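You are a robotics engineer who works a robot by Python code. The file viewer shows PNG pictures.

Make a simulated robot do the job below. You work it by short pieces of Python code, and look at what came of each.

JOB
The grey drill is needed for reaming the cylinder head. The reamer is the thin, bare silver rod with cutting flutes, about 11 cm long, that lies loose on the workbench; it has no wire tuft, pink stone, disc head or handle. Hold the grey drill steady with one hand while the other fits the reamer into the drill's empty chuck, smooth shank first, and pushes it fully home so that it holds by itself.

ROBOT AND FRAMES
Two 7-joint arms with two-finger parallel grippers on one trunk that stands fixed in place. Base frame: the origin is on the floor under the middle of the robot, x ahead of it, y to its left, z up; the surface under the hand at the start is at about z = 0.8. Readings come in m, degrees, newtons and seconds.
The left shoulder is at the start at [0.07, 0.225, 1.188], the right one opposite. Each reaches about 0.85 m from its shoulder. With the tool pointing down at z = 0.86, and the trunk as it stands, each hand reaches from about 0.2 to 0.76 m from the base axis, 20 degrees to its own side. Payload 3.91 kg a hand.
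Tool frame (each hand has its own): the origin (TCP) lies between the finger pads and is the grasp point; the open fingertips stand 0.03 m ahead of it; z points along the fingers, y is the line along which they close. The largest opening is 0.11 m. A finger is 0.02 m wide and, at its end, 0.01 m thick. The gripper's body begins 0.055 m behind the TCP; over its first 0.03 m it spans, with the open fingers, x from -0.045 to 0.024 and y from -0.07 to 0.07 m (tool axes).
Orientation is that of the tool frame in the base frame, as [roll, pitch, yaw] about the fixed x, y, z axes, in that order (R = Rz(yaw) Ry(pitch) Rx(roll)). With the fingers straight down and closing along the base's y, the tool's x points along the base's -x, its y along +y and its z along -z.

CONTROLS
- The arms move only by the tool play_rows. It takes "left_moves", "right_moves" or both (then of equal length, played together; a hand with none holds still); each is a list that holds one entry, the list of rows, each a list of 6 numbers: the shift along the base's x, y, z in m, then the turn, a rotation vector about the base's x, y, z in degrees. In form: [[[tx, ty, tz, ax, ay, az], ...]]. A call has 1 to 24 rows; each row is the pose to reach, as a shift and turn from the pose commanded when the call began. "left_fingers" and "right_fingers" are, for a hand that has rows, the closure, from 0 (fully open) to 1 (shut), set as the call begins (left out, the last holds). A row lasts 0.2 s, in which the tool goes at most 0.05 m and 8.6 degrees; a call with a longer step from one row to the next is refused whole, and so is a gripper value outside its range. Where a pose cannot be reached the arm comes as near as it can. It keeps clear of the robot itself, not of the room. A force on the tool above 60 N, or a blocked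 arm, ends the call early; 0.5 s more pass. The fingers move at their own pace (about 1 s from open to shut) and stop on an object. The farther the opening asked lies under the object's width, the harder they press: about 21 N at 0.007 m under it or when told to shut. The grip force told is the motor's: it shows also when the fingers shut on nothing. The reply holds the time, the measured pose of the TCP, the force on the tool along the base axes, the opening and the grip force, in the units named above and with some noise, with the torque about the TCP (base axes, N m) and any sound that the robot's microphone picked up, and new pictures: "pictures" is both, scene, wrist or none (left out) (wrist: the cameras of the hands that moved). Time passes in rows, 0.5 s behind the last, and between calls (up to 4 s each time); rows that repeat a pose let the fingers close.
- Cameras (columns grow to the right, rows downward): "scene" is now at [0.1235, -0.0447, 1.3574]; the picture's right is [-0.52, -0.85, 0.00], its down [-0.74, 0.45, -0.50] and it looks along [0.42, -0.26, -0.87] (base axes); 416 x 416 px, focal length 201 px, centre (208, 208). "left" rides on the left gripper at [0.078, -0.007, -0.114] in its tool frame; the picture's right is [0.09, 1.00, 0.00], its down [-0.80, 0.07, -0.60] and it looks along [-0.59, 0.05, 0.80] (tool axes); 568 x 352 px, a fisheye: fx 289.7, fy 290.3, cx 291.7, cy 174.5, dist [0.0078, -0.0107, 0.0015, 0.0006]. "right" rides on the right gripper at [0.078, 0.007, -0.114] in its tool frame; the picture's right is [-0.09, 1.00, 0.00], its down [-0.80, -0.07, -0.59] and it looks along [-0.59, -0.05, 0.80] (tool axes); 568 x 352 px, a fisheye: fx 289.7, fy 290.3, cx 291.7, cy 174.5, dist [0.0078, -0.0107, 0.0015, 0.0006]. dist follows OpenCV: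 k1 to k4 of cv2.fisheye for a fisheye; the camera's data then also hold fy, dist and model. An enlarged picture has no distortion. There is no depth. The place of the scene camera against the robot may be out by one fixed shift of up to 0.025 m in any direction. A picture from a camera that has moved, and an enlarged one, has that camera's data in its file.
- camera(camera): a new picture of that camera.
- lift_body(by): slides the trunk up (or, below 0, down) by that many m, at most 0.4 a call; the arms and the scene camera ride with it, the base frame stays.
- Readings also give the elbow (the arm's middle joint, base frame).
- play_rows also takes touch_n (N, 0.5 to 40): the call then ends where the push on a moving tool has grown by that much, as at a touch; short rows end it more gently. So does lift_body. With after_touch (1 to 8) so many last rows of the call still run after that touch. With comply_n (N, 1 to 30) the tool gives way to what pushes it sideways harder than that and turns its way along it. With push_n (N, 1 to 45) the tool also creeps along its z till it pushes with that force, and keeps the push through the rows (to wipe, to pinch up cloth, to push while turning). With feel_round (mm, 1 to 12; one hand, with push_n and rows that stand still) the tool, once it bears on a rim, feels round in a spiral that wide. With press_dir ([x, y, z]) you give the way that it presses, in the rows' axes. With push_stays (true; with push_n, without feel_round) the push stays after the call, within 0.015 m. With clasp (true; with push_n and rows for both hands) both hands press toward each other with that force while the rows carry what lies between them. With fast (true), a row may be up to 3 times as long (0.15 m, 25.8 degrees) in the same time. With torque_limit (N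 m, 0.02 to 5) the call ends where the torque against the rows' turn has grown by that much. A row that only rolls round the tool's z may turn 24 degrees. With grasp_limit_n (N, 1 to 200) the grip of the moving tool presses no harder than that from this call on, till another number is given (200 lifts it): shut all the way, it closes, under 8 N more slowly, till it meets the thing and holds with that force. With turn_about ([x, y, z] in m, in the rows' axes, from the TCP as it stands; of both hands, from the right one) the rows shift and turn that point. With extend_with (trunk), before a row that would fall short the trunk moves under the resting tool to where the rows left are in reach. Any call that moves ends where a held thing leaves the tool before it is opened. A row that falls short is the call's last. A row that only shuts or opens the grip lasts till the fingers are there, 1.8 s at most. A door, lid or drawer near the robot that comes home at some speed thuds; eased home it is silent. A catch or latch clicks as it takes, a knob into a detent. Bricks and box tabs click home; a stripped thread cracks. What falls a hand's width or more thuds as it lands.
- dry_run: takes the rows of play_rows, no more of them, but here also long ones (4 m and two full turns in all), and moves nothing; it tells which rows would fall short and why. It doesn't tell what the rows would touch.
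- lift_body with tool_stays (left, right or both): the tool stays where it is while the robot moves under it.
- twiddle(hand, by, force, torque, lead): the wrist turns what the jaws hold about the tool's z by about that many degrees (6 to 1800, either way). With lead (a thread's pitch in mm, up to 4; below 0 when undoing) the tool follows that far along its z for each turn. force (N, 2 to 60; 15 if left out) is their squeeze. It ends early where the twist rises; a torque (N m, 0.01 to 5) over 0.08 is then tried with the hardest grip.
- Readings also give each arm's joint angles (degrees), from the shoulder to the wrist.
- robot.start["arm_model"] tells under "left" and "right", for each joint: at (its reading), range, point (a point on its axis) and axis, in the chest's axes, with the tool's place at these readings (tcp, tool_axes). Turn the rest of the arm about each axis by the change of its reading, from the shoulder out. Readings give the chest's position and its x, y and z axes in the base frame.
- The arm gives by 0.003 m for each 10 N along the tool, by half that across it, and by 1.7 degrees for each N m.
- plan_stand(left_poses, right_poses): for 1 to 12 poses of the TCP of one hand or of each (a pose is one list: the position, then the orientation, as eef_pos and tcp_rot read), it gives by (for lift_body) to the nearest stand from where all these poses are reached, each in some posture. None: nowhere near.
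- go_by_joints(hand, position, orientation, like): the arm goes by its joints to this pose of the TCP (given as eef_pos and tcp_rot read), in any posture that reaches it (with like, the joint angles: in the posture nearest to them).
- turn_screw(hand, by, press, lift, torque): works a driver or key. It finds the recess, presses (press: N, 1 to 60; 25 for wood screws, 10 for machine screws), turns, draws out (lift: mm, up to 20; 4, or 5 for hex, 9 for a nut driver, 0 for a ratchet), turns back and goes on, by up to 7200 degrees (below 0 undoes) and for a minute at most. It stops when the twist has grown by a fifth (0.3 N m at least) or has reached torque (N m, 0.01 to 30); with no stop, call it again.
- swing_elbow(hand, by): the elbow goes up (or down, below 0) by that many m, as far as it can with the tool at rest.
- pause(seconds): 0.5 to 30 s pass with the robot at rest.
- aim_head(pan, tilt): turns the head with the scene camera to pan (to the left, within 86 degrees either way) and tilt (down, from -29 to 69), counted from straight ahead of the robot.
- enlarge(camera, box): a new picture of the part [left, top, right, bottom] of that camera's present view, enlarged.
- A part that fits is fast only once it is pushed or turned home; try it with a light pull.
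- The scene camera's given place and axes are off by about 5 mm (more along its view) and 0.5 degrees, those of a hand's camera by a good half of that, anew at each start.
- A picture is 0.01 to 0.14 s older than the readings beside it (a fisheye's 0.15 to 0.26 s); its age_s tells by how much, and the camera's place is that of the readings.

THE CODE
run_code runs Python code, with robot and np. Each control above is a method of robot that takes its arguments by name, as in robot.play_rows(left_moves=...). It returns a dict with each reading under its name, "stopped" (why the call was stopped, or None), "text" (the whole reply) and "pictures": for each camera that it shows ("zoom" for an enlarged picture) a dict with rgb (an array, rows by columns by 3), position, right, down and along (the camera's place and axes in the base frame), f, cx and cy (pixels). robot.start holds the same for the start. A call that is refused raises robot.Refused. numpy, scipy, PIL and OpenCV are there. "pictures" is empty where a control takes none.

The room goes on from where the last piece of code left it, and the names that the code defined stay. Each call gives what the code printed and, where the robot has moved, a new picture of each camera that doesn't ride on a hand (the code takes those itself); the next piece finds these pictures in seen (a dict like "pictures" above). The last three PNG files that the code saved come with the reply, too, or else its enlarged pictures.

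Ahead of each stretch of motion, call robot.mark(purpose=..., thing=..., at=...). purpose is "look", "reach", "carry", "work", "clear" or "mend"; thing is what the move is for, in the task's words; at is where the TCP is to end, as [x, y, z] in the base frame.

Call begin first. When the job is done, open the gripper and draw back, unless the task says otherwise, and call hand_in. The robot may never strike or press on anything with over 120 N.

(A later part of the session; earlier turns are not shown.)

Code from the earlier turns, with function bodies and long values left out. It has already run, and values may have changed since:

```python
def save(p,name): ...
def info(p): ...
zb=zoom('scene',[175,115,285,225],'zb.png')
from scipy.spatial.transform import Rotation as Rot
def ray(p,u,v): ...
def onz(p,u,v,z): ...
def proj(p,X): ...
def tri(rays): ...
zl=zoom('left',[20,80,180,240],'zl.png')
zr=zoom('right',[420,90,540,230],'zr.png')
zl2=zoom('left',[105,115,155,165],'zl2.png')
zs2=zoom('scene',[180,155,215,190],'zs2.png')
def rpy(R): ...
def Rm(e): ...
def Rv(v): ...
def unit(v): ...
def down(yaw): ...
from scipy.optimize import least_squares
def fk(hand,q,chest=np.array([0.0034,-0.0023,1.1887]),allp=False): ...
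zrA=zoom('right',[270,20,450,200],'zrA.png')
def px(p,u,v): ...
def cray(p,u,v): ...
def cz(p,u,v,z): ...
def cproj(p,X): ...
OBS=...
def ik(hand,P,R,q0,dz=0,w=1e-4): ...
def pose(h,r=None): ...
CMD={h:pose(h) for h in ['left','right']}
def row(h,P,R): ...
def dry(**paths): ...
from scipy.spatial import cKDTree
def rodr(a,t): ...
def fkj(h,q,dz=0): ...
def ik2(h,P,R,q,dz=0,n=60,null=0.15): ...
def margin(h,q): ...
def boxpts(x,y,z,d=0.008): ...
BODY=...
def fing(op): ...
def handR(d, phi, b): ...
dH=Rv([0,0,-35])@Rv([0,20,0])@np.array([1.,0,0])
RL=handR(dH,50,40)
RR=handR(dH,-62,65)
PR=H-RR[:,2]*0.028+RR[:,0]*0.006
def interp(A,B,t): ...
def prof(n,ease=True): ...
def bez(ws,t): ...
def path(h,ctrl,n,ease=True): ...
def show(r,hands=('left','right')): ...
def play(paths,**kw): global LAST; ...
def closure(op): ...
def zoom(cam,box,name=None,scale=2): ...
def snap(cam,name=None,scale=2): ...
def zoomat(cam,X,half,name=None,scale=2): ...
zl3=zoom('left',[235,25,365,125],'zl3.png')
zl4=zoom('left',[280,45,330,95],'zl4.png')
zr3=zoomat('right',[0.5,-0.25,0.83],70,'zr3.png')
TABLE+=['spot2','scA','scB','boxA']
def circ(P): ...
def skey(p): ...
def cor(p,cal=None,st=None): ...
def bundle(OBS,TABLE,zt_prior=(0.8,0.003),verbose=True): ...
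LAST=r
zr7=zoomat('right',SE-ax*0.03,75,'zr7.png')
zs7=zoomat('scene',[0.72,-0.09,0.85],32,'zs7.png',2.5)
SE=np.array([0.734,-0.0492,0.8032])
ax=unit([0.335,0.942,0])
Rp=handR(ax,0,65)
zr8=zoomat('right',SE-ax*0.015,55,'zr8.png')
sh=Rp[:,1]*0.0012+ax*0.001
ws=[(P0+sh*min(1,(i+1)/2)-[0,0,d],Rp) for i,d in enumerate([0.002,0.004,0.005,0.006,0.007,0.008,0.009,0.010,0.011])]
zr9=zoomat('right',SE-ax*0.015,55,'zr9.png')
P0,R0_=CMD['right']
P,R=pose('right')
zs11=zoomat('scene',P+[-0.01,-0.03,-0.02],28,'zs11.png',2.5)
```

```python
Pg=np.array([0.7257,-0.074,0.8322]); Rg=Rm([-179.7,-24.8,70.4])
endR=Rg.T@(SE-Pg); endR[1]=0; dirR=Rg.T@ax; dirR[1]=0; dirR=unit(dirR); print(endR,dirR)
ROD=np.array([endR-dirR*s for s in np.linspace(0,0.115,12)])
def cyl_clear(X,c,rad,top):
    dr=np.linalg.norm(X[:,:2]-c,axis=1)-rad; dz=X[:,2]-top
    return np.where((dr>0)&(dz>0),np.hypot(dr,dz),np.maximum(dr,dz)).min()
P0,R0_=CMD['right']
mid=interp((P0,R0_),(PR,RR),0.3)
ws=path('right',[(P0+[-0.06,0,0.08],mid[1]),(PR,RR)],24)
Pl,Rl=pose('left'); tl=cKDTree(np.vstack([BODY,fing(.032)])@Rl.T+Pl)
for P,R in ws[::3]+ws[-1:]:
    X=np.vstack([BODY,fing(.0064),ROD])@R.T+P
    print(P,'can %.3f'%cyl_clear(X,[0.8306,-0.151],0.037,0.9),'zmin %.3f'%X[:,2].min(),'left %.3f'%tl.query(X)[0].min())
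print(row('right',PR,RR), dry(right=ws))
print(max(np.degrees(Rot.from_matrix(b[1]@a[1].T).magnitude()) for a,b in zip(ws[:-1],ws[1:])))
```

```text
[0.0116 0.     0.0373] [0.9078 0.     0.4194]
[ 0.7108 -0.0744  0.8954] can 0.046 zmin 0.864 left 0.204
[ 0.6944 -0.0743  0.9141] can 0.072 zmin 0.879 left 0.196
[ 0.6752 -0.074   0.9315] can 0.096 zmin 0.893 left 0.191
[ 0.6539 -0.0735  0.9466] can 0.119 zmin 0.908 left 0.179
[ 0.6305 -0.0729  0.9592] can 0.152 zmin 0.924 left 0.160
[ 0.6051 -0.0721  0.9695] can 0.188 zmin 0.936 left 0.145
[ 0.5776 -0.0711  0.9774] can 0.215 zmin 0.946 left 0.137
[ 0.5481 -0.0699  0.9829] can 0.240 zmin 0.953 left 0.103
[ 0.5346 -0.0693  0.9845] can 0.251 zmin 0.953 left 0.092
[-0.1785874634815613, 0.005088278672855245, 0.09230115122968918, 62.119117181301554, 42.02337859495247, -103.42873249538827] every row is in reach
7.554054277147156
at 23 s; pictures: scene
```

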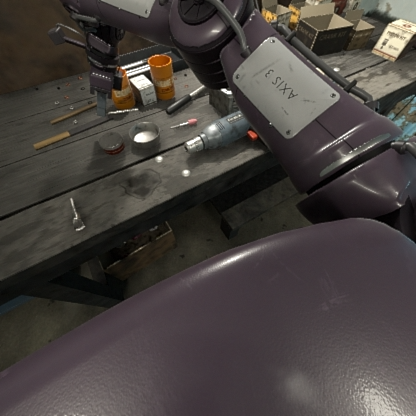

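```python
G=PR+RR@(endR-dirR*0.086); PL=G-RL[:,2]*0.012
offL=np.array([-0.0008,0.001,0.003])
wl=path('left',[CMD['left'],(PL-offL-RL[:,2]*0.05,RL)],24)
for a,b in list(zip(ws,wl))[14::3]:
    X=np.vstack([BODY,fing(.0064),ROD])@a[1].T+a[0]
    print(cKDTree(np.vstack([BODY,fing(.032)])@b[1].T+b[0]).query(X)[0].min())
t1=dry(right=ws,left=wl); print(t1)
print(dry(right=[(PR,RR),(PR,RR)],left=[wl[-1],(PL-offL,RL)]))
if t1.startswith('every'):
    r=play({'right':ws,'left':wl})
    L2=snap('left','L2.png')
    zl5=zoomat('left',G+dH*0.02,75,'zl5.png')
    zs12=zoomat('scene',G,40,'zs12.png',2.5)
```

```text
0.10866255442731661
0.0818559459055905
0.04721994378667485
0.01822430590407126
every row is in reach
every row is in reach
t 27.4 stopped stopped in row 23 (right hand): the held thing left the tool; the commanded pose is now the measured one chest [0.0046, -0.0004, 1.068]
right [0.5465, -0.0719, 0.982] [-123.8, 1.3, -49.0] F [0.2, 0.1, -0.1] T [0.01, -0.03, 0.01] op 0.0 16.3 q [76.8, 54.4, -60.1, 119.1, -56.4, -15.7, 15.2] el [0.2542, -0.4595, 1.0348]
   err mm [0. 0. 0.] deg [0. 0. 0.]
left [0.4886, 0.0438, 1.0317] [132.3, -14.0, 2.0] F [0.1, -0.4, 0.1] T [0.0, 0.01, 0.01] op 0.0317 0.1 q [103.9, 53.5, -80.2, 111.8, -54.9, 24.0, -19.0] el [0.2587, 0.4557, 1.1171]
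   err mm [0. 0. 0.] deg [0. 0. 0.]
  | left joints allow a turn about the tool's z of: [160.0, -200.0]
  | right joints allow a turn about the tool's z of: [160.0, -190.0]
  | heard: thud
  | stopped in row 23 (right hand): the held thing left the tool; the commanded pose is now the measured one
at 27 s; pictures: scene, L2.png, zl5.png, zs12.png
```

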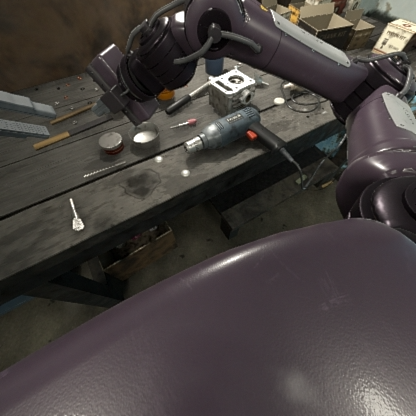

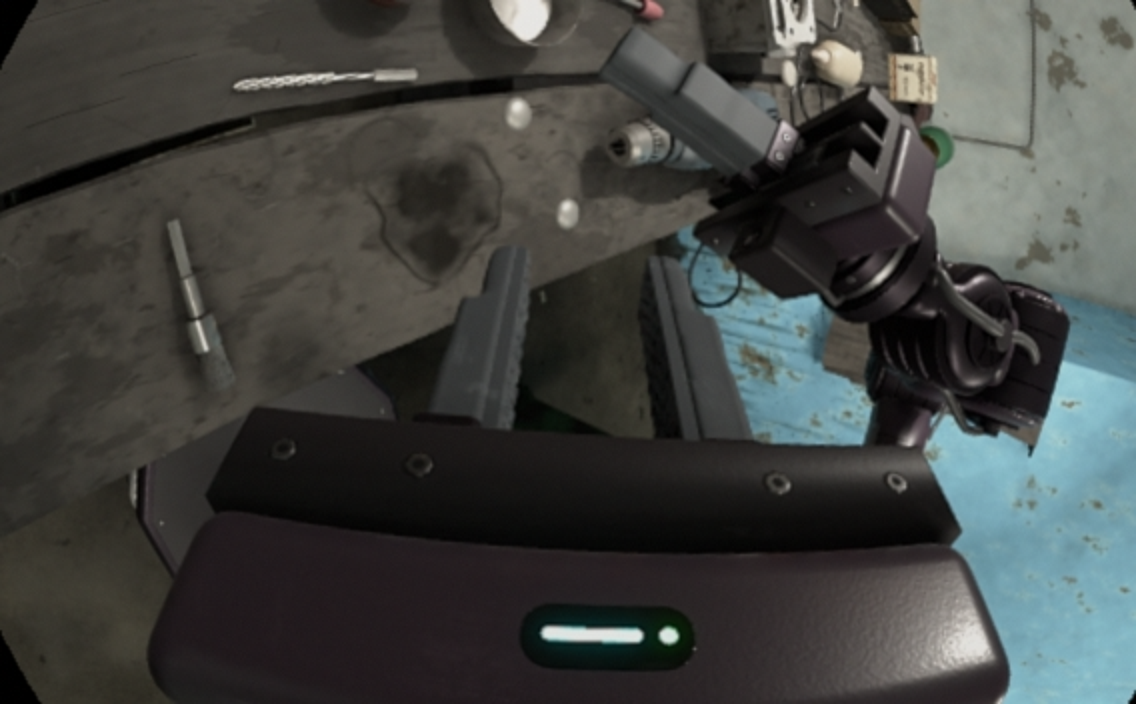

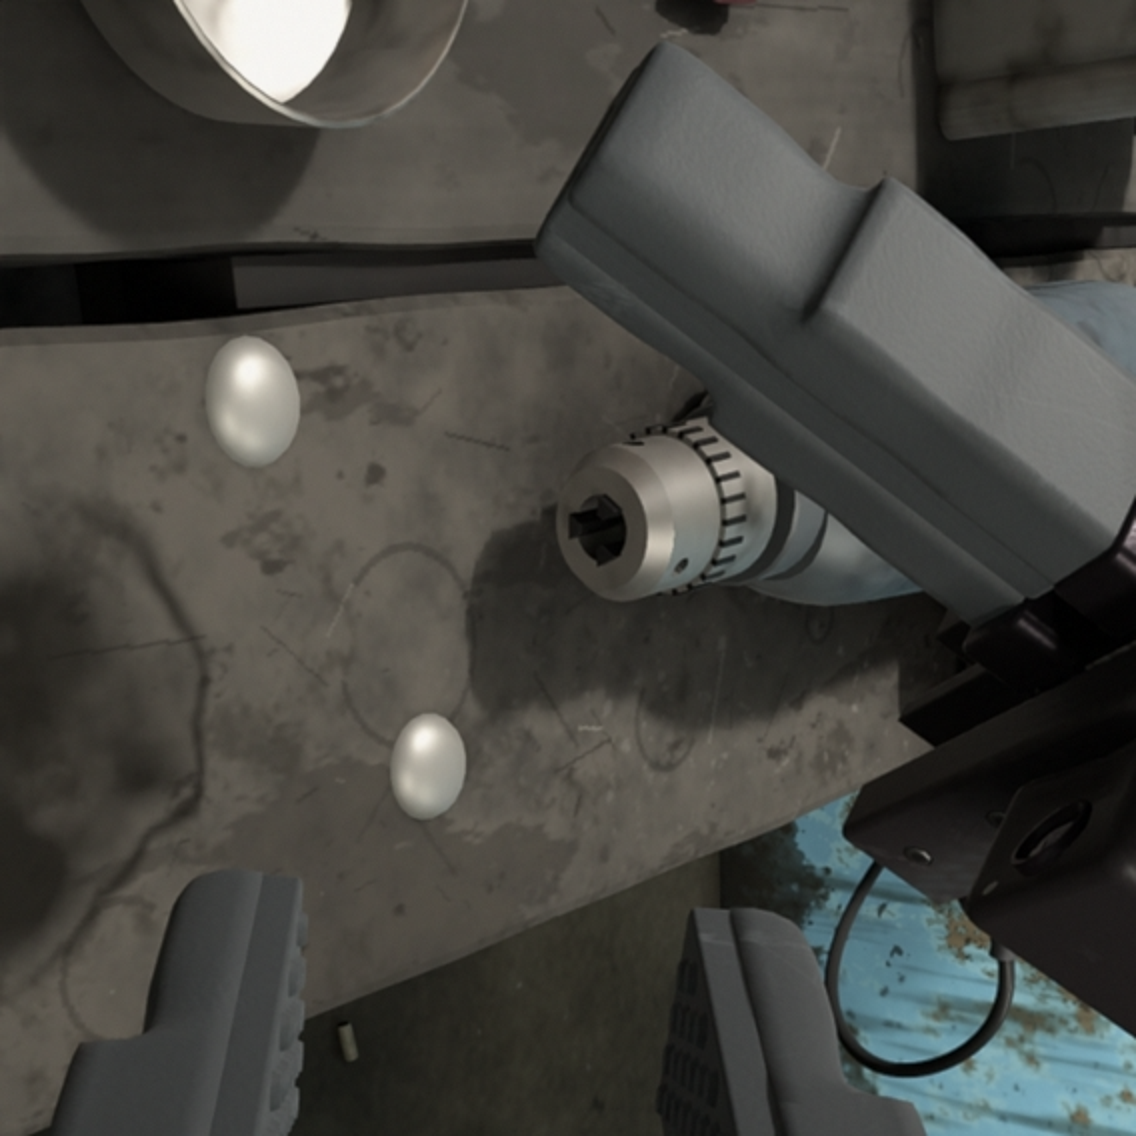

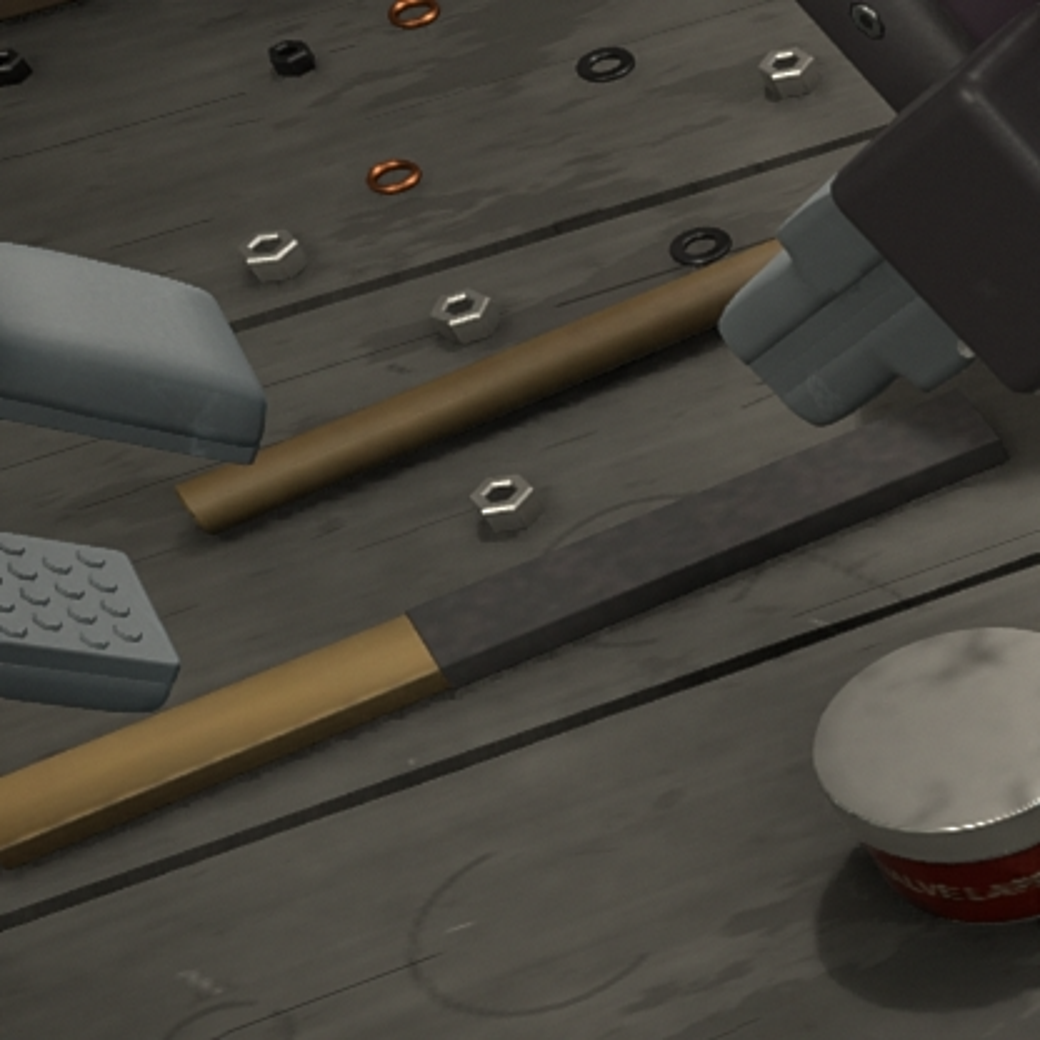

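```python
zl6=zoom('left',[105,0,225,120],'zl6.png')
zs13=zoom('scene',[75,140,135,200],'zs13.png',2.5)
zs14=zoom('scene',[90,95,230,235],'zs14.png',2.5)
```

```text
at 27 s; pictures: zl6.png, zs13.png, zs14.png
```

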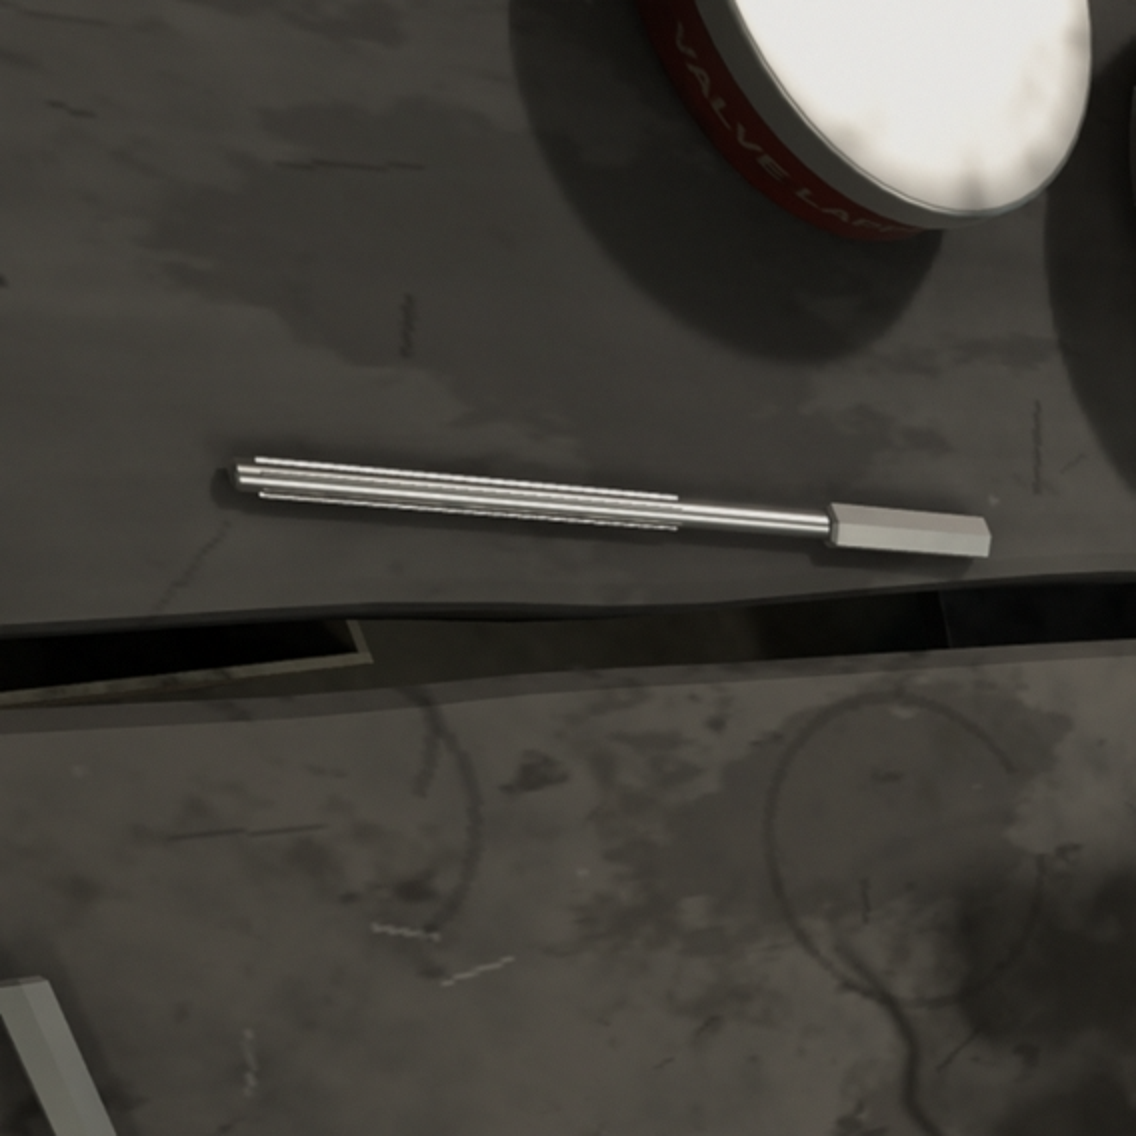

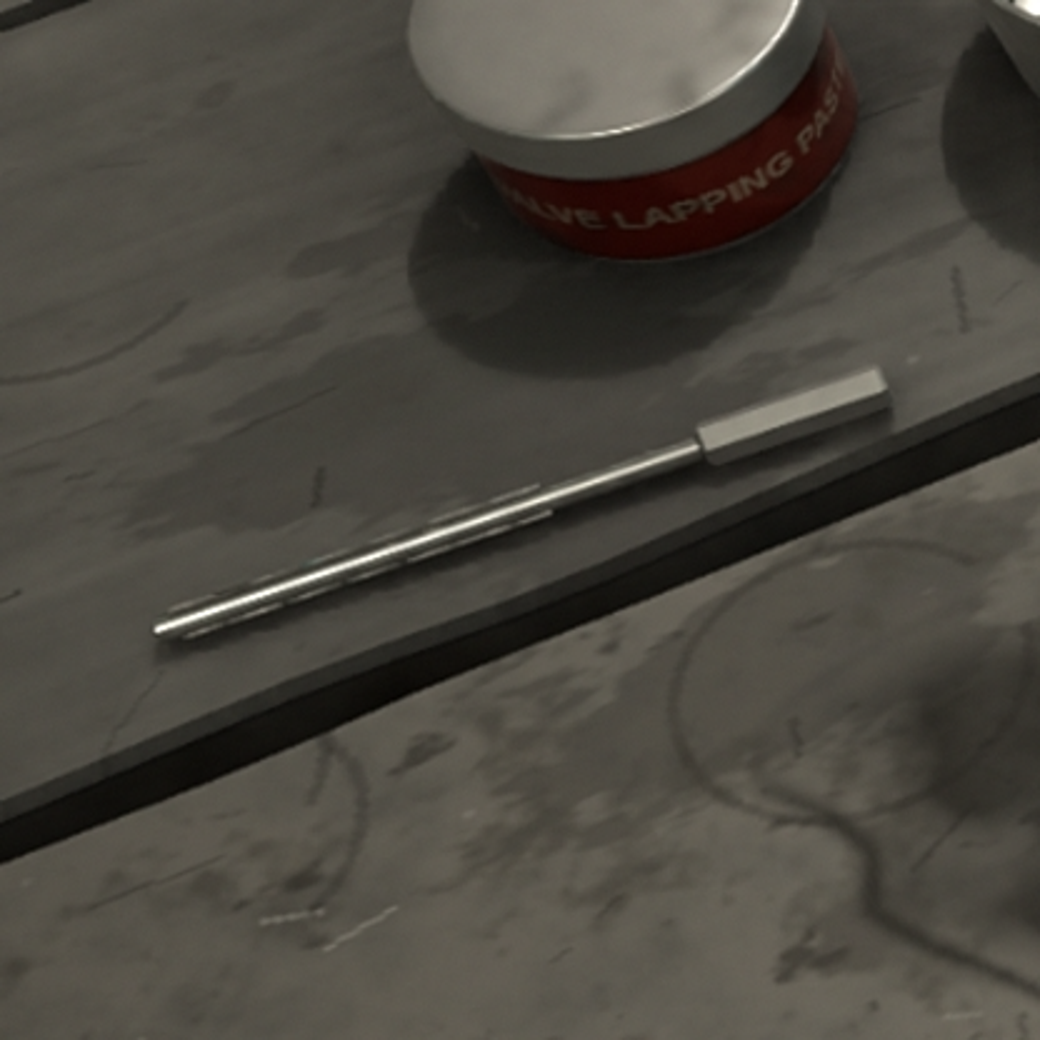

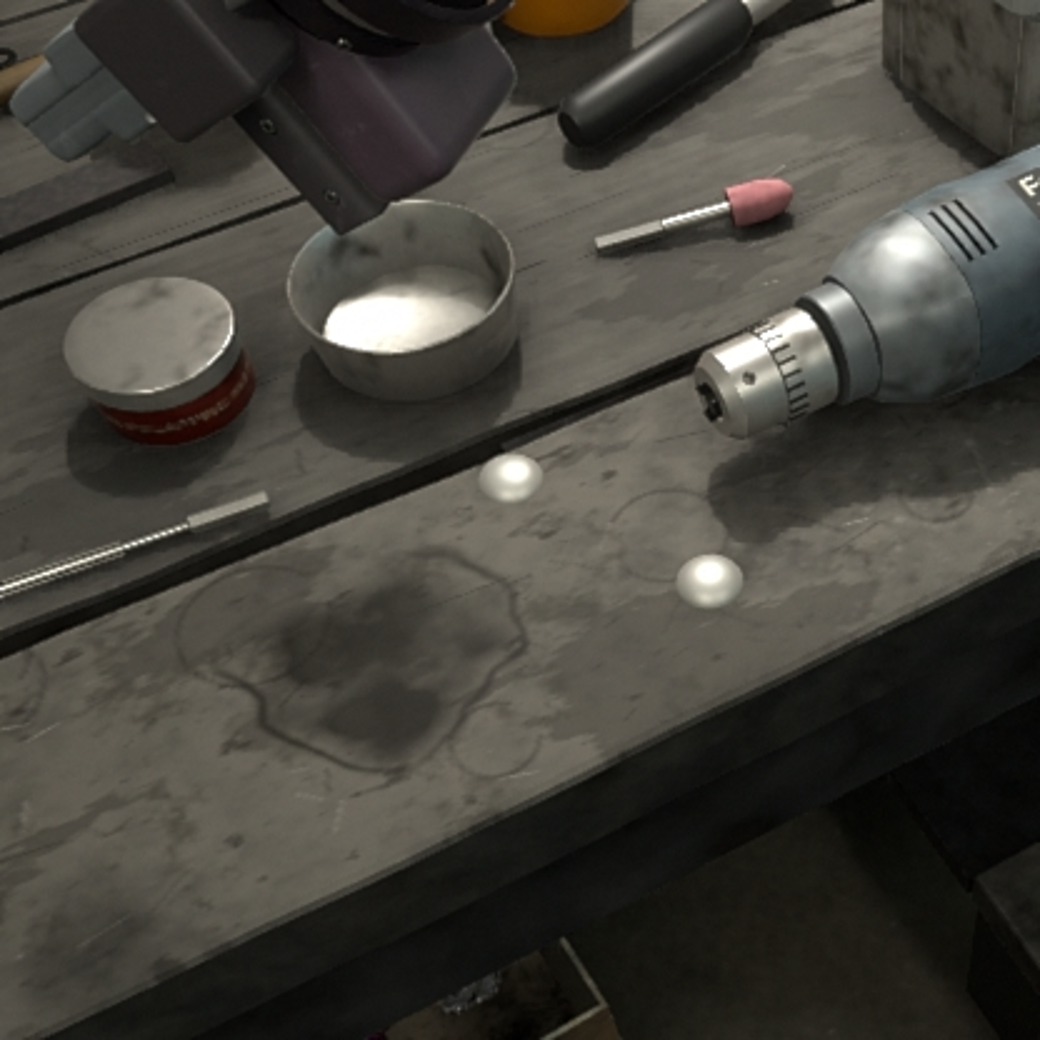

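```python
OBS['rend']+=[(zr7,521,326),(zs7,403,768),(zr8,552,356),(zr9,567,337)]
OBS['rsh']+=[(zr7,548,612),(zs7,566,750),(zr8,597,876),(zr9,612,879)]
OBS['rfl']+=[(zr7,572,834)]
OBS['scA']+=[(zs7,885,643),(zs11,863,751)]
OBS['dome1']+=[(zl5,428,766),(zs14,709,581)]
OBS['dome2']+=[(zl5,252,401),(zs14,510,478)]
OBS['key']+=[(zl5,681,565),(zs14,749,378)]
OBS['spot2']+=[(zl5,375,472)]
OBS['stoneend']+=[(zs14,597,245)]
OBS['n_end']=[(zl6,988,537),(zs13,886,386)]
OBS['n_sh']=[(zl6,831,525),(zs13,701,448)]
OBS['n_fl']=[(zl6,677,513),(zs13,546,499)]
OBS['n_tip']=[(zl6,232,476),(zs13,155,631)]
OBS['scC']=[(zl6,478,971),(zs13,361,928)]
OBS['scD']=[(zl6,407,932),(zs13,293,916)]
OBS['scE']=[(zl6,407,326),(zs13,319,486)]
OBS['scF']=[(zl6,1037,447),(zs13,960,299)]
OBS['face']=[(zl2,805,602),(zl4,392,583),(zl5,603,528),(zs2,203,513)]
TABLE+=['scC','scD','scE','scF']
for k in ['pink','scr','stain1','fileA']:
    OBS.pop(k)
    if k in TABLE: TABLE.remove(k)
CAL,ZT,PTS,STAND=bundle(OBS,TABLE)
```

```text
dome1 [ 0.4507 -0.186   0.8005] [0.23, 0.28, 0.16, 0.06, 0.2, 0.11, 0.12, 0.05, 0.21, 0.01]
dome2 [ 0.5346 -0.1442  0.8007] [0.12, 0.13, 0.56, 0.11, 0.32, 0.1]
key [ 0.4915 -0.2288  0.8448] [0.02, 0.2, 0.07, 0.09, 0.03, 0.19, 0.11]
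screw1 [ 0.448  -0.4389  0.841 ] [0.04, 0.12, 0.09]
screw2 [ 0.3909 -0.4529  0.8346] [0.01, 0.03]
labA [ 0.4934 -0.4048  0.8617] [0.17, 0.31, 0.42, 0.19]
labB [ 0.515  -0.4043  0.8649] [0.24, 0.5, 0.09, 0.25]
labC [ 0.4919 -0.3533  0.8618] [0.55, 0.36, 0.26]
labD [ 0.5139 -0.3534  0.8635] [0.15, 0.04, 0.17]
brush [0.5242 0.0998 0.8029] [0.26, 0.57]
spot [0.4352 0.0001 0.8006] [0.15, 0.34]
spot2 [ 0.5171 -0.1773  0.8005] [0.24, 0.2, 0.08, 0.23]
scA [ 0.7274 -0.1441  0.8005] [0.02, 0.17, 0.39, 0.21, 0.01]
scB [ 0.704  -0.1714  0.8005] [0.06, 0.12, 0.03, 0.42]
rend [ 0.7346 -0.0501  0.8043] [0.41, 0.31, 0.13, 0.16, 0.09, 0.02]
rsh [ 0.7245 -0.0786  0.8037] [0.29, 0.11, 0.06, 0.12, 0.08, 0.03]
rfl [ 0.7164 -0.1021  0.8034] [0.09, 0.19, 0.09]
rtip [ 0.6962 -0.1588  0.8039] [0.03, 0.03]
boxA [ 0.78   -0.201   0.8007] [0.43, 0.06, 0.04]
stoneend [ 0.6349 -0.2298  0.8027] [0.57, 0.2, 0.61]
n_end [ 0.5693 -0.0615  0.8043] [0.31, 0.75]
n_sh [ 0.5717 -0.0317  0.8045] [0.29, 0.73]
n_fl [ 0.574  -0.0066  0.8039] [0.04, 0.1]
n_tip [0.5792 0.0531 0.8039] [0.03, 0.11]
scC [0.5107 0.0422 0.8006] [0.07, 0.2]
scD [0.518  0.0502 0.8006] [0.06, 0.17]
scE [0.5985 0.024  0.8007] [0.08, 0.31]
scF [ 0.5843 -0.078   0.8006] [0.04, 0.11]
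face [ 0.5008 -0.2169  0.8324] [0.52, 0.41, 0.19, 0.73]
{'scene': array([ 0.0148,  0.0034,  0.0058, -0.0025, -0.0028, -0.0021]), 'left': array([-0.0011, -0.0012, -0.002 ,  0.0054, -0.0046,  0.0058]), 'right': array([ 0.0018, -0.001 ,  0.0035, -0.0007,  0.    ,  0.0016])} 0.8005921236297142 36.0285589591583
left [ 0.2974 -0.0066  1.175 ] [-0.1203 -0.1831 -0.2035  0.2374 -1.4689  0.7555]
left [0.544  0.2213 1.2341] [ 0.1878 -0.457  -0.2244  1.744   0.775  -0.2646]
left [0.5445 0.1331 1.1207] [-0.1287  0.5761  0.3203 -1.4974  0.2799  0.0309]
right [ 0.3186 -0.4601  1.1733] [ 0.036   0.2248  0.1404 -0.5282  0.0389  0.8672]
right [ 0.5845 -0.2418  1.2058] [ 0.0467 -0.4311 -0.2712  1.0644  0.4101 -0.438 ]
right [ 0.7373 -0.0794  1.0329] [ 1.4003  0.4664  0.5145 -0.5798  1.4199  0.3517]
right [ 0.7388 -0.0802  1.1525] [-1.0666  0.3672 -0.078  -0.5482 -1.5855 -0.8248]
right [ 0.7389 -0.0558  0.974 ] [ 0.087  -0.5316 -0.1939  0.417   0.0165  0.2296]
right [ 0.7403 -0.0556  0.9681] [-0.4047 -0.1519  0.0771  0.1122 -0.2964 -0.0405]
scene [ 0.1235 -0.0447  1.3574] [ 0.076   0.1636 -0.112   0.0004  0.1314  0.2142]
scene [ 0.1235 -0.043   1.3578] [ 0.0592 -0.0393  0.0027 -0.1189  0.175   0.5079]
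scene [ 0.1238 -0.0423  1.2373] [-0.0366 -0.1284  0.1685 -0.033  -0.1858 -0.5679]
scene [ 0.1247 -0.0409  1.2374] [-0.0471  0.0048 -0.0422  0.0963 -0.1359 -0.1801]
scene [ 0.1251 -0.0407  1.2373] [-0.0193  0.0066 -0.0043 -0.0144 -0.0629 -0.0322]
at 27 s; pictures: none, as the robot has not moved
```

```python
zc0=0.8324
mids=[(cz(zr3,*a,zc0),cz(zr3,*b,zc0)) for a,b in [((469,510),(645,422)),((568,710),(754,618)),((598,808),(815,697)),((632,1035),(977,845))]]
for a,b in mids: print((a+b)/2,np.linalg.norm(a-b))
# tangent rays
def fit_axis(groups,c0,show=True):
    def res(x):
        c=np.array([x[0],c0[1],x[1]]); d=unit([x[2],-1,x[3]]); r=[]
        for k,gp in enumerate(groups):
            for o in gp:
                O,D=cray(*o); n=unit(np.cross(D,d)); r.append(abs((O-c)@n)-x[4+k])
        return np.array(r)
    s=least_squares(res,[c0[0],c0[2],0,0]+[0.02]*len(groups),x_scale=0.001); 
    if show: print(s.x,np.degrees(s.x[2:4]),s.fun*1000)
    return s.x
body=[(zrA,420,629),(zrA,600,609),(zrA,300,924),(zrA,620,891),(zl,400,394),(zl,560,399),(zl,280,590),(zl,560,603),(zl3,860,353),(zl3,980,333),(zl3,880,607),(zl3,1000,571),(zb,350,256),(zb,470,195),(zb,400,402),(zb,480,355)]
front=[(zl2,700,413),(zl2,700,785),(zr3,480,540),(zr3,665,460),(zl4,410,438),(zl4,450,707),(zs2,240,359),(zs2,350,588),(zr,300,298),(zr,300,446)]
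x=fit_axis([body,front],PTS['face'])
x=fit_axis([body],PTS['face'])
print((PTS['labA']+PTS['labB']-PTS['labC']-PTS['labD'])/2)
```

```text
[ 0.5018 -0.2226  0.8324] 0.03449218889149136
[ 0.5029 -0.2607  0.8324] 0.036994814497664626
[ 0.5032 -0.2781  0.8324] 0.04381146930732931
[ 0.5039 -0.316   0.8324] 0.07209562734310694
[0.501  0.8315 0.033  0.0122 0.0346 0.0171] [1.8885 0.699 ] [ 0.7128  0.3108  0.5511  0.9999  0.5394  0.948  -0.4177  1.0213 -0.4444
 -0.3061 -0.194  -0.6585 -1.0488 -0.3616  0.1131 -1.7653 -0.1315 -0.2466
 -0.1078  0.3619 -0.3276  0.0283  0.01    0.1893 -0.0511  0.2752]
[0.5    0.8333 0.0385 0.003  0.0346] [2.2065 0.1726] [ 0.7277  0.2681  0.5788  0.9743  0.5594  0.9034 -0.3808  0.9913 -0.2145
 -0.4649 -0.493  -0.4625 -1.1044 -0.3155  0.1638 -1.7311]
[ 0.0013 -0.0512  0.0007]
at 27 s; pictures: none, as the robot has not moved
```

```python
dA=unit([0.026,-1,0.006]); C0=np.array([0.5012,-0.217,0.832])
print('trigger',cz(zrA,413,520,0.84),cz(zrA,413,625,0.84))
RD=handR(unit([0.026,-1,0]),0,105); PD=C0+dA*0.138-RD[:,2]*0.010
dN=PTS['n_end']-PTS['n_tip']; dN[2]=0; dN=unit(dN); NE=PTS['n_end'].copy()
RG=handR(dN,0,90); PG=NE-dN*0.067; PG[2]=0.8305
print(PD,PG)
n=16
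wr=path('right',[(CMD['right'][0]+[-0.02,-0.22,0.02],interp(CMD['right'],(PD,RD),0.5)[1]),(PD-RD[:,2]*0.085,RD)],n)
wl=path('left',[(CMD['left'][0]+[0.05,0.02,-0.05],interp(CMD['left'],(PG,RG),0.5)[1]),(PG+[0,0,0.04],RG)],n)
for a,b in list(zip(wr,wl)):
    X=np.vstack([BODY,fing(.095)])@a[1].T+a[0]; Y=np.vstack([BODY,fing(.02)])@b[1].T+b[0]
    print('%.3f'%cKDTree(Y).query(X)[0].min(),'%.3f %.3f'%(X[:,2].min(),Y[:,2].min()),end=' | ')
for w in (wr,wl): print(max(np.degrees(Rot.from_matrix(b[1]@a[1].T).magnitude()) for a,b in zip(w[:-1],w[1:])),max(np.linalg.norm(b[0]-a[0]) for a,b in zip(w[:-1],w[1:])))
RI=handR(dA,0,90); PI=C0-dA*0.067-RI[:,2]*0.027
print(dry(right=wr+[(PD,RD)]*5,left=wl+[wl[-1],(PG,RG),(PG+[0,0,0.04],RG),(PI-dA*0.015,RI),(PI+dA*0.04,RI)]))
X=np.vstack([BODY,fing(.07)])@RD.T+PD; Y=np.vstack([BODY,fing(.006)])@RI.T+PI+dA*0.04
print(cKDTree(Y).query(X)[0].min())
```

```text
trigger [ 0.4394 -0.4031  0.84  ] [ 0.4644 -0.4024  0.84  ]
[ 0.5049 -0.3575  0.8425] [0.575  0.0052 0.8305]
0.078 0.917 0.991 | 0.104 0.919 0.984 | 0.131 0.921 0.976 | 0.154 0.922 0.968 | 0.178 0.923 0.959 | 0.201 0.923 0.949 | 0.220 0.922 0.939 | 0.223 0.921 0.929 | 0.226 0.920 0.919 | 0.228 0.917 0.908 | 0.231 0.914 0.896 | 0.234 0.910 0.884 | 0.238 0.906 0.871 | 0.243 0.901 0.858 | 0.244 0.896 0.847 | 0.242 0.893 0.841 | 4.401240499849129 0.02805875905589374
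6.89064900537133 0.016543941133986825
left hand would fall short: row 20, 21 (row 20: the arm would meet the robot's body; short by 0.005 m and 0.0 degrees; no clear posture reaches the last pose from here; with extend_with the robot looks for a place from which the rows are in reach)
0.03695780605835096
at 27 s; pictures: scene
```

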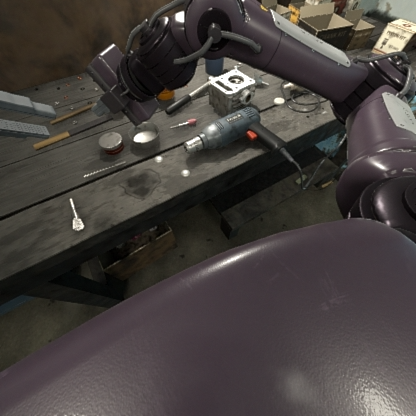

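```python
def test(b,phi,dz=0,Rr=None,s=0.067):
    RG_=handR(dN,0,b); RI_=handR(dA,phi,b); PI_=C0-dA*s-RI_[:,2]*0.027+[0,0,dz]
    Rr=Rr or (PD+[0,0,dz],RD)
    q=ik2('left',PI_+dA*0.035,RI_,LAST['left_joint angles'],-0.12)
    return q[0].round(),round(q[1],4),dry(right=[wr[5],wr[-1],Rr,Rr,Rr,Rr],left=[wl[5],(PG+[0,0,0.04],RG_),(PG+[0,0,0.04],RG_),(PI_-dA*0.015,RI_),(PI_+dA*0.01,RI_),(PI_+dA*0.038,RI_)])
print('far right',test(90,0,0,(np.array([0.45,-0.5,1.0]),RD)))
print('dz',test(90,0,-0.06)); print('dz',test(90,0,0.06))
for b in [90,85,80,75,70,60]:
    for phi in [0,-15,-30]:
        print(b,phi,test(b,phi))
```

```text
far right (array([ 117.,  -23., -129.,   49.,  -60.,   52.,  -92.]), np.float64(0.0753), "left hand would fall short: row 4, 5, 6 (row 4: the arm would meet the robot's body; short by 0.004 m and 0.0 degrees; no clear posture reaches the last pose from here; with extend_with the robot looks for a place from which the rows are in reach)\nright hand would fall short: row 3, 4, 5, 6 (row 3: joint 3, 5 at its end (1 is at the shoulder); short by 0.102 m and 0.0 degrees; another posture of the arm reaches the last pose; with extend_with the robot looks for a place from which the rows are in reach)")
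dz (array([ 106.,  -23., -127.,   45.,  -65.,   41.,  -98.]), np.float64(0.083), "left hand would fall short: row 5, 6 (row 5: the arm would meet the robot's body; short by 0.025 m and 0.0 degrees; no clear posture reaches the last pose from here; with extend_with the robot looks for a place from which the rows are in reach)")
dz (array([ 128.,  -23., -133.,   52.,  -51.,   62.,  -85.]), np.float64(0.0724), "left hand would fall short: row 4, 5, 6 (row 4: the arm would meet the robot's body; short by 0.025 m and 1.0 degrees; no clear posture reaches the last pose from here; with extend_with the robot looks for a place from which the rows are in reach)")
90 0 (array([ 117.,  -23., -129.,   49.,  -60.,   52.,  -92.]), np.float64(0.0753), "left hand would fall short: row 4, 5, 6 (row 4: the arm would meet the robot's body; short by 0.006 m and 0.0 degrees; no clear posture reaches the last pose from here; with extend_with the robot looks for a place from which the rows are in reach)")
90 -15 (array([ 113.,  -23., -112.,   59.,  -72.,   19.,  -93.]), np.float64(0.019), "left hand would fall short: row 5, 6 (row 5: the arm would meet the robot's body; short by 0.011 m and 0.0 degrees; no clear posture reaches the last pose from here; it does with the tool turned by [1.0, -30.0, 0.0] degrees about the base axes; with extend_with the robot looks for a place from which the rows are in reach)")
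90 -30 (array([ 112.,  -23., -108.,   71.,  -74.,   -2.,  -83.]), np.float64(0.0048), "left hand would fall short: row 6 (row 6: the arm would meet the robot's body; short by 0.027 m and 0.0 degrees; no clear posture reaches the last pose from here; it does with the tool turned by [0.0, -15.0, 0.0] degrees about the base axes; with extend_with the robot looks for a place from which the rows are in reach)")
85 0 (array([ 114.,  -23., -120.,   52.,  -63.,   42.,  -95.]), np.float64(0.0182), "left hand would fall short: row 6 (row 6: the arm would meet the robot's body; short by 0.027 m and 0.0 degrees; no clear posture reaches the last pose from here; with extend_with the robot looks for a place from which the rows are in reach)")
85 -15 (array([ 112.,  -19., -109.,   67.,  -68.,   15.,  -91.]), np.float64(0.0), 'every row is in reach')
85 -30 (array([ 111.,  -18., -106.,   77.,  -71.,   -6.,  -83.]), np.float64(0.0), 'every row is in reach')
80 0 (array([ 111.,  -18., -114.,   58.,  -63.,   35.,  -95.]), np.float64(0.0), 'every row is in reach')
80 -15 (array([ 110.,  -13., -106.,   72.,  -65.,   10.,  -91.]), np.float64(0.0), 'every row is in reach')
80 -30 (array([ 109.,  -13., -104.,   82.,  -67.,  -10.,  -85.]), np.float64(0.0), 'every row is in reach')
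75 0 (array([ 109.,  -12., -109.,   64.,  -61.,   29.,  -95.]), np.float64(0.0), 'every row is in reach')
75 -15 (array([ 107.,   -8., -104.,   77.,  -62.,    6.,  -92.]), np.float64(0.0), 'every row is in reach')
75 -30 (array([ 106.,   -7., -102.,   87.,  -64.,  -14.,  -88.]), np.float64(0.0), 'every row is in reach')
70 0 (array([ 106.,   -6., -105.,   69.,  -58.,   24.,  -95.]), np.float64(0.0), 'every row is in reach')
70 -15 (array([ 104.,   -3., -101.,   82.,  -59.,    3.,  -93.]), np.float64(0.0), 'every row is in reach')
70 -30 (array([ 102.,   -2., -100.,   91.,  -60.,  -18.,  -92.]), np.float64(0.0), 'every row is in reach')
60 0 (array([ 99.,   3., -99.,  77., -53.,  17., -97.]), np.float64(0.0), 'every row is in reach')
60 -15 (array([ 98.,   7., -97.,  88., -52.,  -3., -99.]), np.float64(0.0), 'every row is in reach')
60 -30 (array([  95.,    8.,  -97.,   97.,  -51.,  -22., -103.]), np.float64(0.0), 'every row is in reach')
at 27 s; pictures: scene
```

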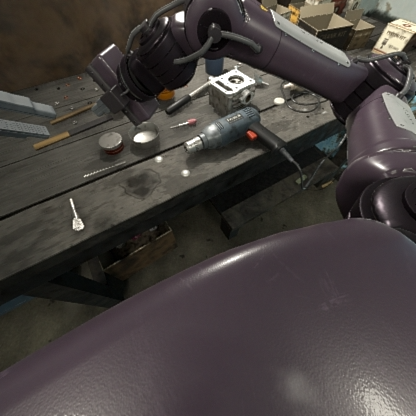

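```python
def test2(b,phis,s):
    RG_=handR(dN,0,b); ws=[]
    for dep,phi in zip([-0.015,0.0,0.012,0.022,0.03,0.04],phis):
        RI_=handR(dA,phi,b); ws.append((C0-dA*(s-dep)-RI_[:,2]*0.027,RI_))
    qs=[ik2('left',*w,LAST['left_joint angles'],-0.12)[0][1].round() for w in ws]
    return np.array(qs),dry(right=[wr[5],wr[-1]]+[(PD,RD)]*7,left=[wl[5],(PG+[0,0,0.04],RG_),(PG+[0,0,0.04],RG_)]+ws)[:130]
for b,s in [(86,0.068),(85,0.068),(87,0.068),(88,0.075),(86,0.072)]:
    for ph in [0,-8,-15,-22]:
        print(b,s,ph,test2(b,[ph]*6,s))
```

```text
86 0.068 0 (array([-14., -18., -20., -23., -23., -23.]), "left hand would fall short: row 6, 7, 8, 9 (row 6: the arm would meet the robot's body; short by 0.006 m and 0.0 degrees; no clear")
86 0.068 -8 (array([-11., -14., -17., -19., -21., -23.]), "left hand would fall short: row 8, 9 (row 8: the arm would meet the robot's body; short by 0.011 m and 0.0 degrees; no clear postu")
86 0.068 -15 (array([-10., -13., -15., -17., -19., -21.]), "left hand would fall short: row 8 (row 8: the arm would meet the robot's body; short by 0.007 m and 0.0 degrees; no clear posture ")
86 0.068 -22 (array([ -9., -12., -14., -16., -18., -20.]), "left hand would fall short: row 8 (row 8: the arm would meet the robot's body; short by 0.005 m and 0.0 degrees; no clear posture ")
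85 0.068 0 (array([-13., -16., -19., -21., -23., -23.]), "left hand would fall short: row 7, 8, 9 (row 7: the arm would meet the robot's body; short by 0.01 m and 0.0 degrees; no clear pos")
85 0.068 -8 (array([-10., -13., -16., -18., -20., -22.]), "left hand would fall short: row 8, 9 (row 8: the arm would meet the robot's body; short by 0.005 m and 0.0 degrees; no clear postu")
85 0.068 -15 (array([ -9., -12., -14., -16., -18., -20.]), 'every row is in reach')
85 0.068 -22 (array([ -8., -11., -13., -15., -17., -19.]), 'every row is in reach')
87 0.068 0 (array([-15., -19., -22., -23., -23., -23.]), "left hand would fall short: row 6, 7, 8, 9 (row 6: the arm would meet the robot's body; short by 0.012 m and 0.0 degrees; no clear")
87 0.068 -8 (array([-12., -15., -18., -20., -22., -23.]), "left hand would fall short: row 7, 8, 9 (row 7: the arm would meet the robot's body; short by 0.009 m and 0.0 degrees; no clear po")
87 0.068 -15 (array([-11., -14., -16., -18., -20., -22.]), "left hand would fall short: row 7, 8, 9 (row 7: the arm would meet the robot's body; short by 0.004 m and 0.0 degrees; no clear po")
87 0.068 -22 (array([-10., -13., -16., -17., -19., -21.]), "left hand would fall short: row 8 (row 8: the arm would meet the robot's body; short by 0.009 m and 0.0 degrees; no clear posture ")
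88 0.075 0 (array([-15., -19., -22., -23., -23., -23.]), "left hand would fall short: row 6, 7, 8, 9 (row 6: the arm would meet the robot's body; short by 0.01 m and 0.0 degrees; no clear ")
88 0.075 -8 (array([-12., -15., -18., -20., -22., -23.]), "left hand would fall short: row 7, 8, 9 (row 7: the arm would meet the robot's body; short by 0.007 m and 0.0 degrees; no clear po")
88 0.075 -15 (array([-11., -14., -16., -18., -20., -22.]), "left hand would fall short: row 8 (row 8: the arm would meet the robot's body; short by 0.009 m and 0.0 degrees; no clear posture ")
88 0.075 -22 (array([-10., -13., -15., -17., -19., -21.]), "left hand would fall short: row 8 (row 8: the arm would meet the robot's body; short by 0.008 m and 0.0 degrees; no clear posture ")
86 0.072 0 (array([-13., -17., -19., -22., -23., -23.]), "left hand would fall short: row 7, 8, 9 (row 7: the arm would meet the robot's body; short by 0.01 m and 0.0 degrees; no clear pos")
86 0.072 -8 (array([-10., -13., -16., -18., -20., -22.]), "left hand would fall short: row 8, 9 (row 8: the arm would meet the robot's body; short by 0.008 m and 0.0 degrees; no clear postu")
86 0.072 -15 (array([ -9., -12., -14., -16., -18., -20.]), 'every row is in reach')
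86 0.072 -22 (array([ -9., -11., -14., -16., -17., -19.]), 'every row is in reach')
at 27 s; pictures: scene
```

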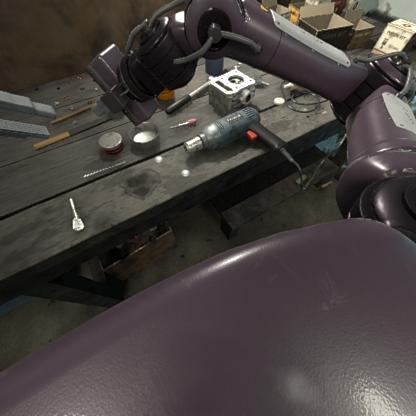

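```python
BG=85; SG=0.072
RG=handR(dN,0,BG); g=NE-dN*(SG+0.01); g[2]=0.8006; PG=g-RG[:,2]*0.03+RG[:,0]*0.01
wl=path('left',[(CMD['left'][0]+[0.05,0.02,-0.05],interp(CMD['left'],(PG,RG),0.5)[1]),(PG+[0,0,0.03],RG)],n)
t1=dry(right=wr,left=wl); print(t1)
robot.mark(purpose='mend',thing='reamer (pick it up again) while the other hand reaches for the grey drill',at=[float(a) for a in PG])
if t1.startswith('every'):
    r=play({'right':wr,'left':wl},right_fingers=closure(0.096),left_fingers=closure(0.018))
    R4=snap('right','R4.png')
    zl7=zoom('left',[192,0,392,200],'zl7.png')
    zs15=zoomat('scene',[0.5,-0.31,0.86],50,'zs15.png',2.5)
```

```text
every row is in reach
t 31.9 stopped None chest [0.0055, -0.0025, 1.0674]
right [0.5079, -0.3778, 0.9244] [-179.9, 15.0, -88.6] F [0.7, 0.3, -0.3] T [0.01, -0.01, 0.0] op 0.0958 0.1 q [132.6, 56.5, -131.7, 82.3, -83.4, 36.4, 19.0] el [0.2099, -0.4665, 1.1828]
   err mm [ 2.4742  1.7304 -0.1907] deg [ 0.0024 -0.0966 -0.1152]
left [0.5754, 0.0114, 0.8614] [180.0, -5.1, -94.9] F [0.3, -0.6, 0.2] T [-0.01, 0.04, -0.01] op 0.018 0.2 q [115.4, 3.0, -124.1, 68.3, -63.1, 37.6, -117.2] el [0.3449, 0.2268, 1.1865]
   err mm [-0.3083 -1.4708  0.0426] deg [-0.0996  0.0086  0.0436]
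  | left joints allow a turn about the tool's z of: [70.0, -300.0]
  | right joints allow a turn about the tool's z of: [150.0, -190.0]
at 32 s; pictures: scene, R4.png, zl7.png, zs15.png
```

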